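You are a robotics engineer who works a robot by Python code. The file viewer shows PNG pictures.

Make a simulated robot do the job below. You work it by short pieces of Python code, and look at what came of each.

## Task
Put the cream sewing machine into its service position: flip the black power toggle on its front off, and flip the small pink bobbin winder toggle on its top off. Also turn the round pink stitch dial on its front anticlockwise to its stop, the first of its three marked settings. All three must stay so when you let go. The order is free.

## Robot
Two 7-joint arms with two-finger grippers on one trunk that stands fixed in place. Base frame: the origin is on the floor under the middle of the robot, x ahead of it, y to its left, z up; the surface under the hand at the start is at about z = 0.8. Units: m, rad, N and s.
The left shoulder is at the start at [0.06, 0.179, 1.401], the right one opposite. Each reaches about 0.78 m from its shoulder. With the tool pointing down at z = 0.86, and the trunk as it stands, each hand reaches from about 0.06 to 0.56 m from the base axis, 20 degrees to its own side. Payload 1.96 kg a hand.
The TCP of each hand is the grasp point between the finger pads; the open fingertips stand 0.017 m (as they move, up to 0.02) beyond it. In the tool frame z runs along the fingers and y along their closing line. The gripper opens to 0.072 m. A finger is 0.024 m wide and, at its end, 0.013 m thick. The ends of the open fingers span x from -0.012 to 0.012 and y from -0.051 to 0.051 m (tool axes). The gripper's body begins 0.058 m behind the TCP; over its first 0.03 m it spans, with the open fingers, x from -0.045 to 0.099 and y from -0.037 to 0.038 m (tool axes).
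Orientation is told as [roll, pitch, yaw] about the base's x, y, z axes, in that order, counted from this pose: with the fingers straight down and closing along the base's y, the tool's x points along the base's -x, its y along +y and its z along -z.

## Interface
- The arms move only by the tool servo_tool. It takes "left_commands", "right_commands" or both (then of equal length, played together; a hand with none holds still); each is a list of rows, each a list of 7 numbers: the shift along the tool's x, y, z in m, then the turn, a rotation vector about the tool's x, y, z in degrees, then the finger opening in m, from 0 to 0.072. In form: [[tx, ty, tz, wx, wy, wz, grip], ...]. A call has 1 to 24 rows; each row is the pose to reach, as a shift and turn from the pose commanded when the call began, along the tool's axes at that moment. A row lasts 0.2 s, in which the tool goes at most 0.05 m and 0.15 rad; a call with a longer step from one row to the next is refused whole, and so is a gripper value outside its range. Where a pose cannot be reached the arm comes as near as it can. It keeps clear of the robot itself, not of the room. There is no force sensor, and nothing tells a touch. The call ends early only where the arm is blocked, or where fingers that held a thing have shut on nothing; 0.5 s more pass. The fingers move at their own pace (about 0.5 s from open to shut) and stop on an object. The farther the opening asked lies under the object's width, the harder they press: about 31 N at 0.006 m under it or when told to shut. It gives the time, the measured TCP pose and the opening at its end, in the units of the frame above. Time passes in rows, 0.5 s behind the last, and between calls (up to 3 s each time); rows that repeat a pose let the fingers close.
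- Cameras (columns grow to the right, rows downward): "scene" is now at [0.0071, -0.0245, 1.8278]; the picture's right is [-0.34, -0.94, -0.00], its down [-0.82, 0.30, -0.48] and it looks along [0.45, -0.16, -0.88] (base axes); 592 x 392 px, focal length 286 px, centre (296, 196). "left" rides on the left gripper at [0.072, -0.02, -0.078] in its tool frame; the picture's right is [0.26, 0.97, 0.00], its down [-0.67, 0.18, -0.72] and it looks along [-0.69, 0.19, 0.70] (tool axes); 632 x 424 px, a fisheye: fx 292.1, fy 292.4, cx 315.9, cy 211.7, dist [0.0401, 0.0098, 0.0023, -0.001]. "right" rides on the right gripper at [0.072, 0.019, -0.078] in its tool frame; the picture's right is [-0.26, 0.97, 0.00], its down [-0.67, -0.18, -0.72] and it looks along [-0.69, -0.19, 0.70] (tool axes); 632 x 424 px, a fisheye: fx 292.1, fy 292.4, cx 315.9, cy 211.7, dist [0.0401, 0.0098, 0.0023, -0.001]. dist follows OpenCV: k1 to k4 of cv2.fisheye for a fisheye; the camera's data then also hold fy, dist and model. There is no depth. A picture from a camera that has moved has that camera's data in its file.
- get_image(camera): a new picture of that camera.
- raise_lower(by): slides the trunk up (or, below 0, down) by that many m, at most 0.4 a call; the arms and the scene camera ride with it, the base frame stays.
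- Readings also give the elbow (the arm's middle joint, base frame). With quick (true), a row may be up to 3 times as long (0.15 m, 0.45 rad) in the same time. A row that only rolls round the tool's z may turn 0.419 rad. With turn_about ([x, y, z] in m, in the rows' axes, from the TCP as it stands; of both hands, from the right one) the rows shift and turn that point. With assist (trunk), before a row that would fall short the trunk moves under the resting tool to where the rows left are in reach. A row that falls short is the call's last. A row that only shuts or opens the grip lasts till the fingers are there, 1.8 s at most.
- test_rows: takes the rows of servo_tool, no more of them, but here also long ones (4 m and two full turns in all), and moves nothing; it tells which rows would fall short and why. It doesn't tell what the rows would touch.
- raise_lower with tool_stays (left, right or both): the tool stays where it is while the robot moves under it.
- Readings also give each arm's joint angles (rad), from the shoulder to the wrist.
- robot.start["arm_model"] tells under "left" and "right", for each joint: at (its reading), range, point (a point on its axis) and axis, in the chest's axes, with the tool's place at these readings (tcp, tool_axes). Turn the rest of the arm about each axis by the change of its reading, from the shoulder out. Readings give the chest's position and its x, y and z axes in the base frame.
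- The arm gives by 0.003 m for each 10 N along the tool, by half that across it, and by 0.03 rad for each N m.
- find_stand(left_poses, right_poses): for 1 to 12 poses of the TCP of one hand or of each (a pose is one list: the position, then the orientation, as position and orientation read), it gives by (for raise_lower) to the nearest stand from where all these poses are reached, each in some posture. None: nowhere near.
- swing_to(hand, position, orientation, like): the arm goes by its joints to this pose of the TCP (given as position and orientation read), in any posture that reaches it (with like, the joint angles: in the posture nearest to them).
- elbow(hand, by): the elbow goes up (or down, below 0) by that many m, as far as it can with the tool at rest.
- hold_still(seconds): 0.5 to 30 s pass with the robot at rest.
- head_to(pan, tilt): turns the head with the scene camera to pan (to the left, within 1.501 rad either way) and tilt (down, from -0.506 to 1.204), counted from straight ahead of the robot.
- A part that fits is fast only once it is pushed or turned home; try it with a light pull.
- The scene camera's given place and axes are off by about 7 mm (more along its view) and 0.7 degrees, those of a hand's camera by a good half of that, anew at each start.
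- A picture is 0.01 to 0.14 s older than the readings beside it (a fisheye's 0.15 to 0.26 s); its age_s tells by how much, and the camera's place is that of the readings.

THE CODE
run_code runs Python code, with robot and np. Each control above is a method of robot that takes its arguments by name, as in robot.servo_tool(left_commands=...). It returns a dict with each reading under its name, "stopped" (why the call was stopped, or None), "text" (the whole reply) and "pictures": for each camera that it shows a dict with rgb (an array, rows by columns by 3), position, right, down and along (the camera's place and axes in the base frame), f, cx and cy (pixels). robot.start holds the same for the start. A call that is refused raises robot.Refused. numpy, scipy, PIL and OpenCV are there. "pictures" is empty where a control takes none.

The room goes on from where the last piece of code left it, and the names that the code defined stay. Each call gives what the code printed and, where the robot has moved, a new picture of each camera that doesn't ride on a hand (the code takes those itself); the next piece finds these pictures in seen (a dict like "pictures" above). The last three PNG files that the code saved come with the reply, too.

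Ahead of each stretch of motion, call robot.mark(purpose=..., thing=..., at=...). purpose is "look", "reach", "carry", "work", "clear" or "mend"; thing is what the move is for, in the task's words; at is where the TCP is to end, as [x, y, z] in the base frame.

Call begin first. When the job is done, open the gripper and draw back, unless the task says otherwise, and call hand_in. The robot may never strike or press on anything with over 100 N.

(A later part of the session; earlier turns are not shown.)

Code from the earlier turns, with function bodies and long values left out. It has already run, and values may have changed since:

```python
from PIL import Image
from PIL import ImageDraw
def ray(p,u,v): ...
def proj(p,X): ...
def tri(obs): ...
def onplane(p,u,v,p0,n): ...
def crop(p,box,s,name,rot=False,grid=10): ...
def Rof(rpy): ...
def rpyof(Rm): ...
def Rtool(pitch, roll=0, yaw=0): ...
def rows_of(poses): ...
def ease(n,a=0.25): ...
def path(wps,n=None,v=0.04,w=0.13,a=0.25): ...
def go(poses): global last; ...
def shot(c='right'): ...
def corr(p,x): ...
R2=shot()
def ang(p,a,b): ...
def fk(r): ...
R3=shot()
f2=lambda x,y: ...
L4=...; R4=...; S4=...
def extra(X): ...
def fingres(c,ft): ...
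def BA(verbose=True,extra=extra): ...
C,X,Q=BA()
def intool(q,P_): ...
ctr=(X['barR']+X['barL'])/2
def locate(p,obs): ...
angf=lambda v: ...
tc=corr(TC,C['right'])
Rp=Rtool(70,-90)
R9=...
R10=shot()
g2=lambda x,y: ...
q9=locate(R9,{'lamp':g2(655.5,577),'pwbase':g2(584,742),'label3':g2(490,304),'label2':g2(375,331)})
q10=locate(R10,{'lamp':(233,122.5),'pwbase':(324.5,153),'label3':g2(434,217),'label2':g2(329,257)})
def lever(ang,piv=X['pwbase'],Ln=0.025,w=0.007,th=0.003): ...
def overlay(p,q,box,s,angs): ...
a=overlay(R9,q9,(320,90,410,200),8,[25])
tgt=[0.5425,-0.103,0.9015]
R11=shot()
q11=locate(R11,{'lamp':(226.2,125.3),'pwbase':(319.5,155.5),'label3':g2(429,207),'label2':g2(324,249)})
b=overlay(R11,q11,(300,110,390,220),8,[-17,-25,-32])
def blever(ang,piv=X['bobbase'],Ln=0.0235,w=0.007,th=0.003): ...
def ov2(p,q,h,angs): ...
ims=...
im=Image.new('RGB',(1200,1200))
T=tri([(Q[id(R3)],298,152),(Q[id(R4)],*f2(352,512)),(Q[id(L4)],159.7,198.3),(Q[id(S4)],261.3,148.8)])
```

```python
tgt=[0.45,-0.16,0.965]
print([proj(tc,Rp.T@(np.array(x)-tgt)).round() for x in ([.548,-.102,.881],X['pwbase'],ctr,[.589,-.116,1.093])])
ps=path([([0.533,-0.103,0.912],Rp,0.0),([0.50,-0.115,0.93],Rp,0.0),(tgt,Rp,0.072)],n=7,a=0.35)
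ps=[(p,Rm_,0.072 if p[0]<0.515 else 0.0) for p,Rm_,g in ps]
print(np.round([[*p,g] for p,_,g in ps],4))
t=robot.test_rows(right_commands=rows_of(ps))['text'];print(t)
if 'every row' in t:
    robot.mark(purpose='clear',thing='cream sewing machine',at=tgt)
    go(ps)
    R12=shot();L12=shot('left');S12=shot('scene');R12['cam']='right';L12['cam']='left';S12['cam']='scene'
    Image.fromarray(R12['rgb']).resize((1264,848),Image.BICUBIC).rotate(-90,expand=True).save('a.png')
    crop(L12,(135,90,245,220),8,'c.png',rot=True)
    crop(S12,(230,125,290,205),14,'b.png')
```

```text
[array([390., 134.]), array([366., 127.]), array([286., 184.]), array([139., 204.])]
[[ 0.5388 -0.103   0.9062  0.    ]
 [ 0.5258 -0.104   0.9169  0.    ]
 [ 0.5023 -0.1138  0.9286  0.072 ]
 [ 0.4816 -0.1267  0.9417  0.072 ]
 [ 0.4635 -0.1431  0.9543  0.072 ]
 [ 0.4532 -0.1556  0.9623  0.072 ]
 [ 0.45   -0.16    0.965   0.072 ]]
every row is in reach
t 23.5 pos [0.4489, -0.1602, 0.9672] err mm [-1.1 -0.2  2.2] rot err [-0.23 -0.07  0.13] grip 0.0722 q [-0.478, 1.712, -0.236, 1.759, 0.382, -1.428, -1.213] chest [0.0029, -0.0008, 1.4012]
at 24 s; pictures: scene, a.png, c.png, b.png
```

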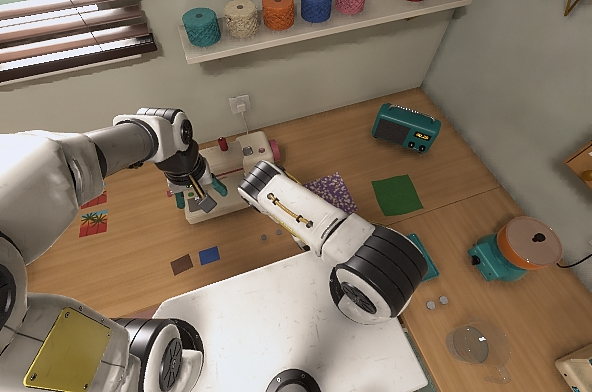

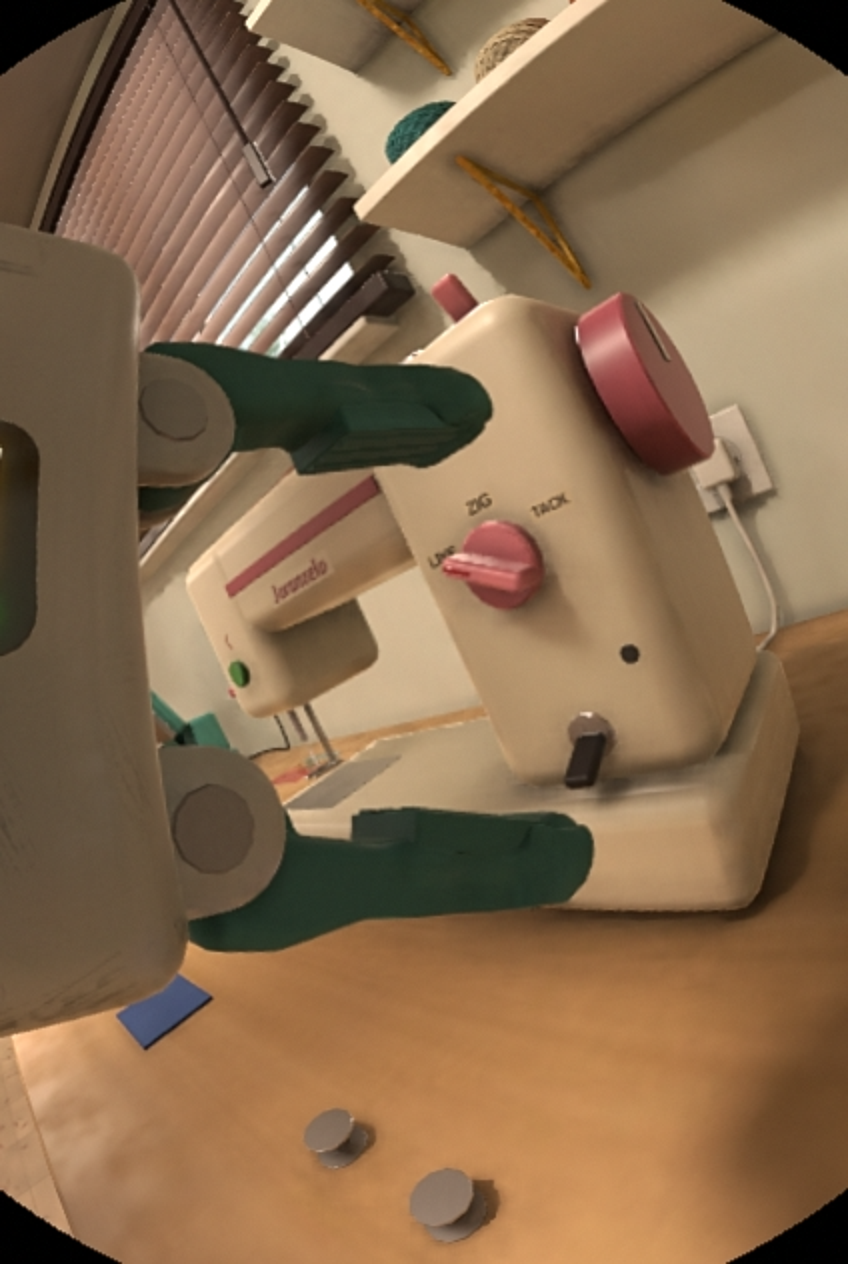

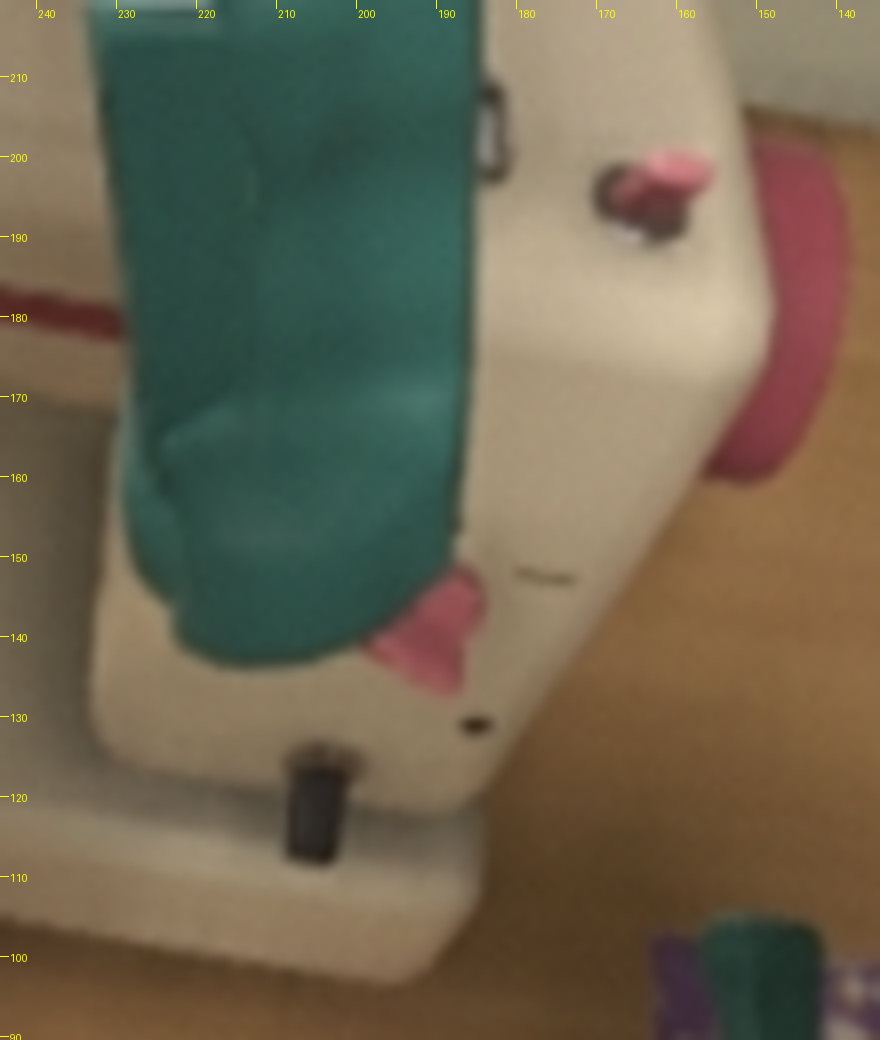

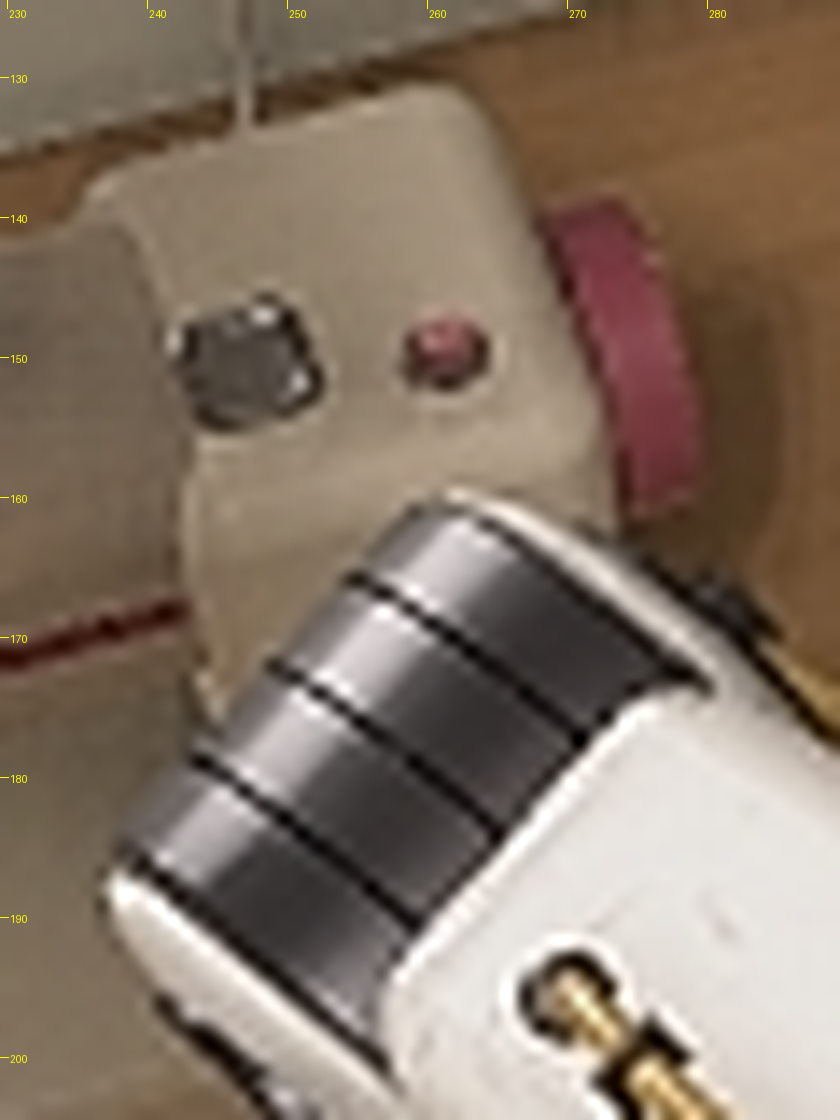

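```python
q12=locate(R12,{'lamp':g2(630,653.5),'pwbase':g2(591,735),'label3':g2(550,505),'label2':g2(480,502.5),'green':g2(238,674)})
a=overlay(R12,q12,(345,105,405,155),12,[-17,-25,-32])
b=ov2(R12,q12,25,[-15,-22,-30])
im=Image.new('RGB',(1320,600));im.paste(a,(0,0));im.paste(b,(720,0));im.save('t.png')
out=Image.new('RGB',(1320,720))
for i,(p,q,h) in enumerate(((R11,q11,55),(R12,q12,33))):
    c=proj(q,ctr+[.005,0,0]).astype(int);box=(c[0]-h,c[1]-h,c[0]+h,c[1]+h);s=330//h
    im=crop(p,box,s,'u.png');d=ImageDraw.Draw(im)
    for an,col in((-50,'blue'),(-60,'lime')):
        v=np.array([0,-np.sin(np.radians(an)),np.cos(np.radians(an))])*0.017;c0=np.array([0.5492,ctr[1],ctr[2]])
        d.line([tuple((proj(q,c0+k*v)-box[:2]+.5)*s) for k in(-1,1)],fill=col)
    out.paste(im,(i*660,0))
out.save('u.png')
```

```text
loc [  3.2  -3.1  -1.2  -5.1 -14.5   6.3] [-0.5 -0.2  0.2 -1.3 -0.1  0.7  1.5  0.1 -1.3  0.8]
at 24 s; pictures: t.png, u.png
```

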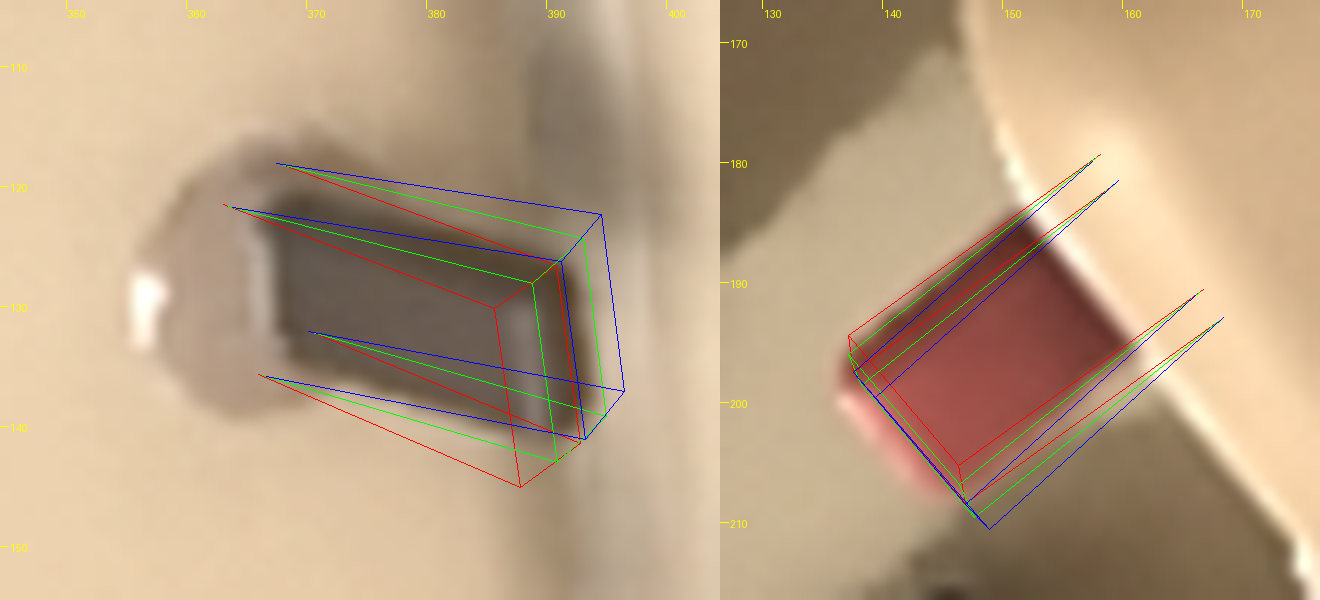

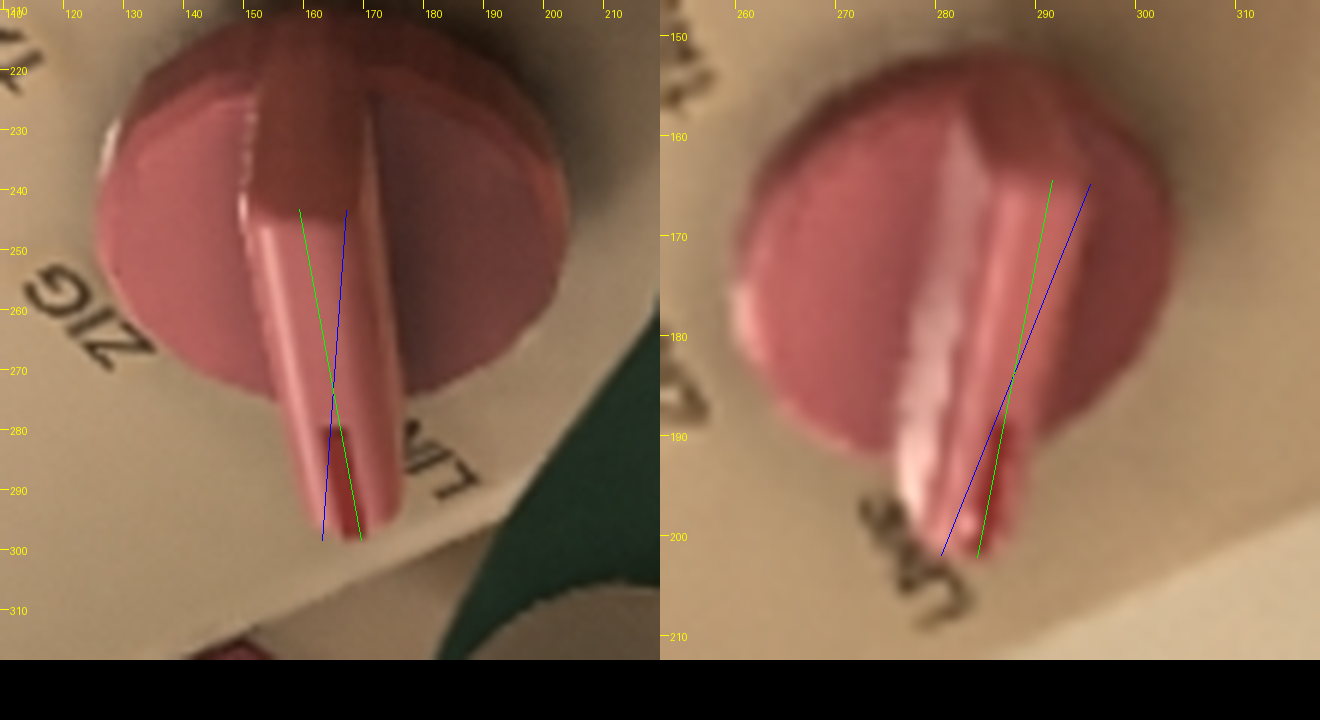

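Request:
hand_in()

```text
Handed in.
```

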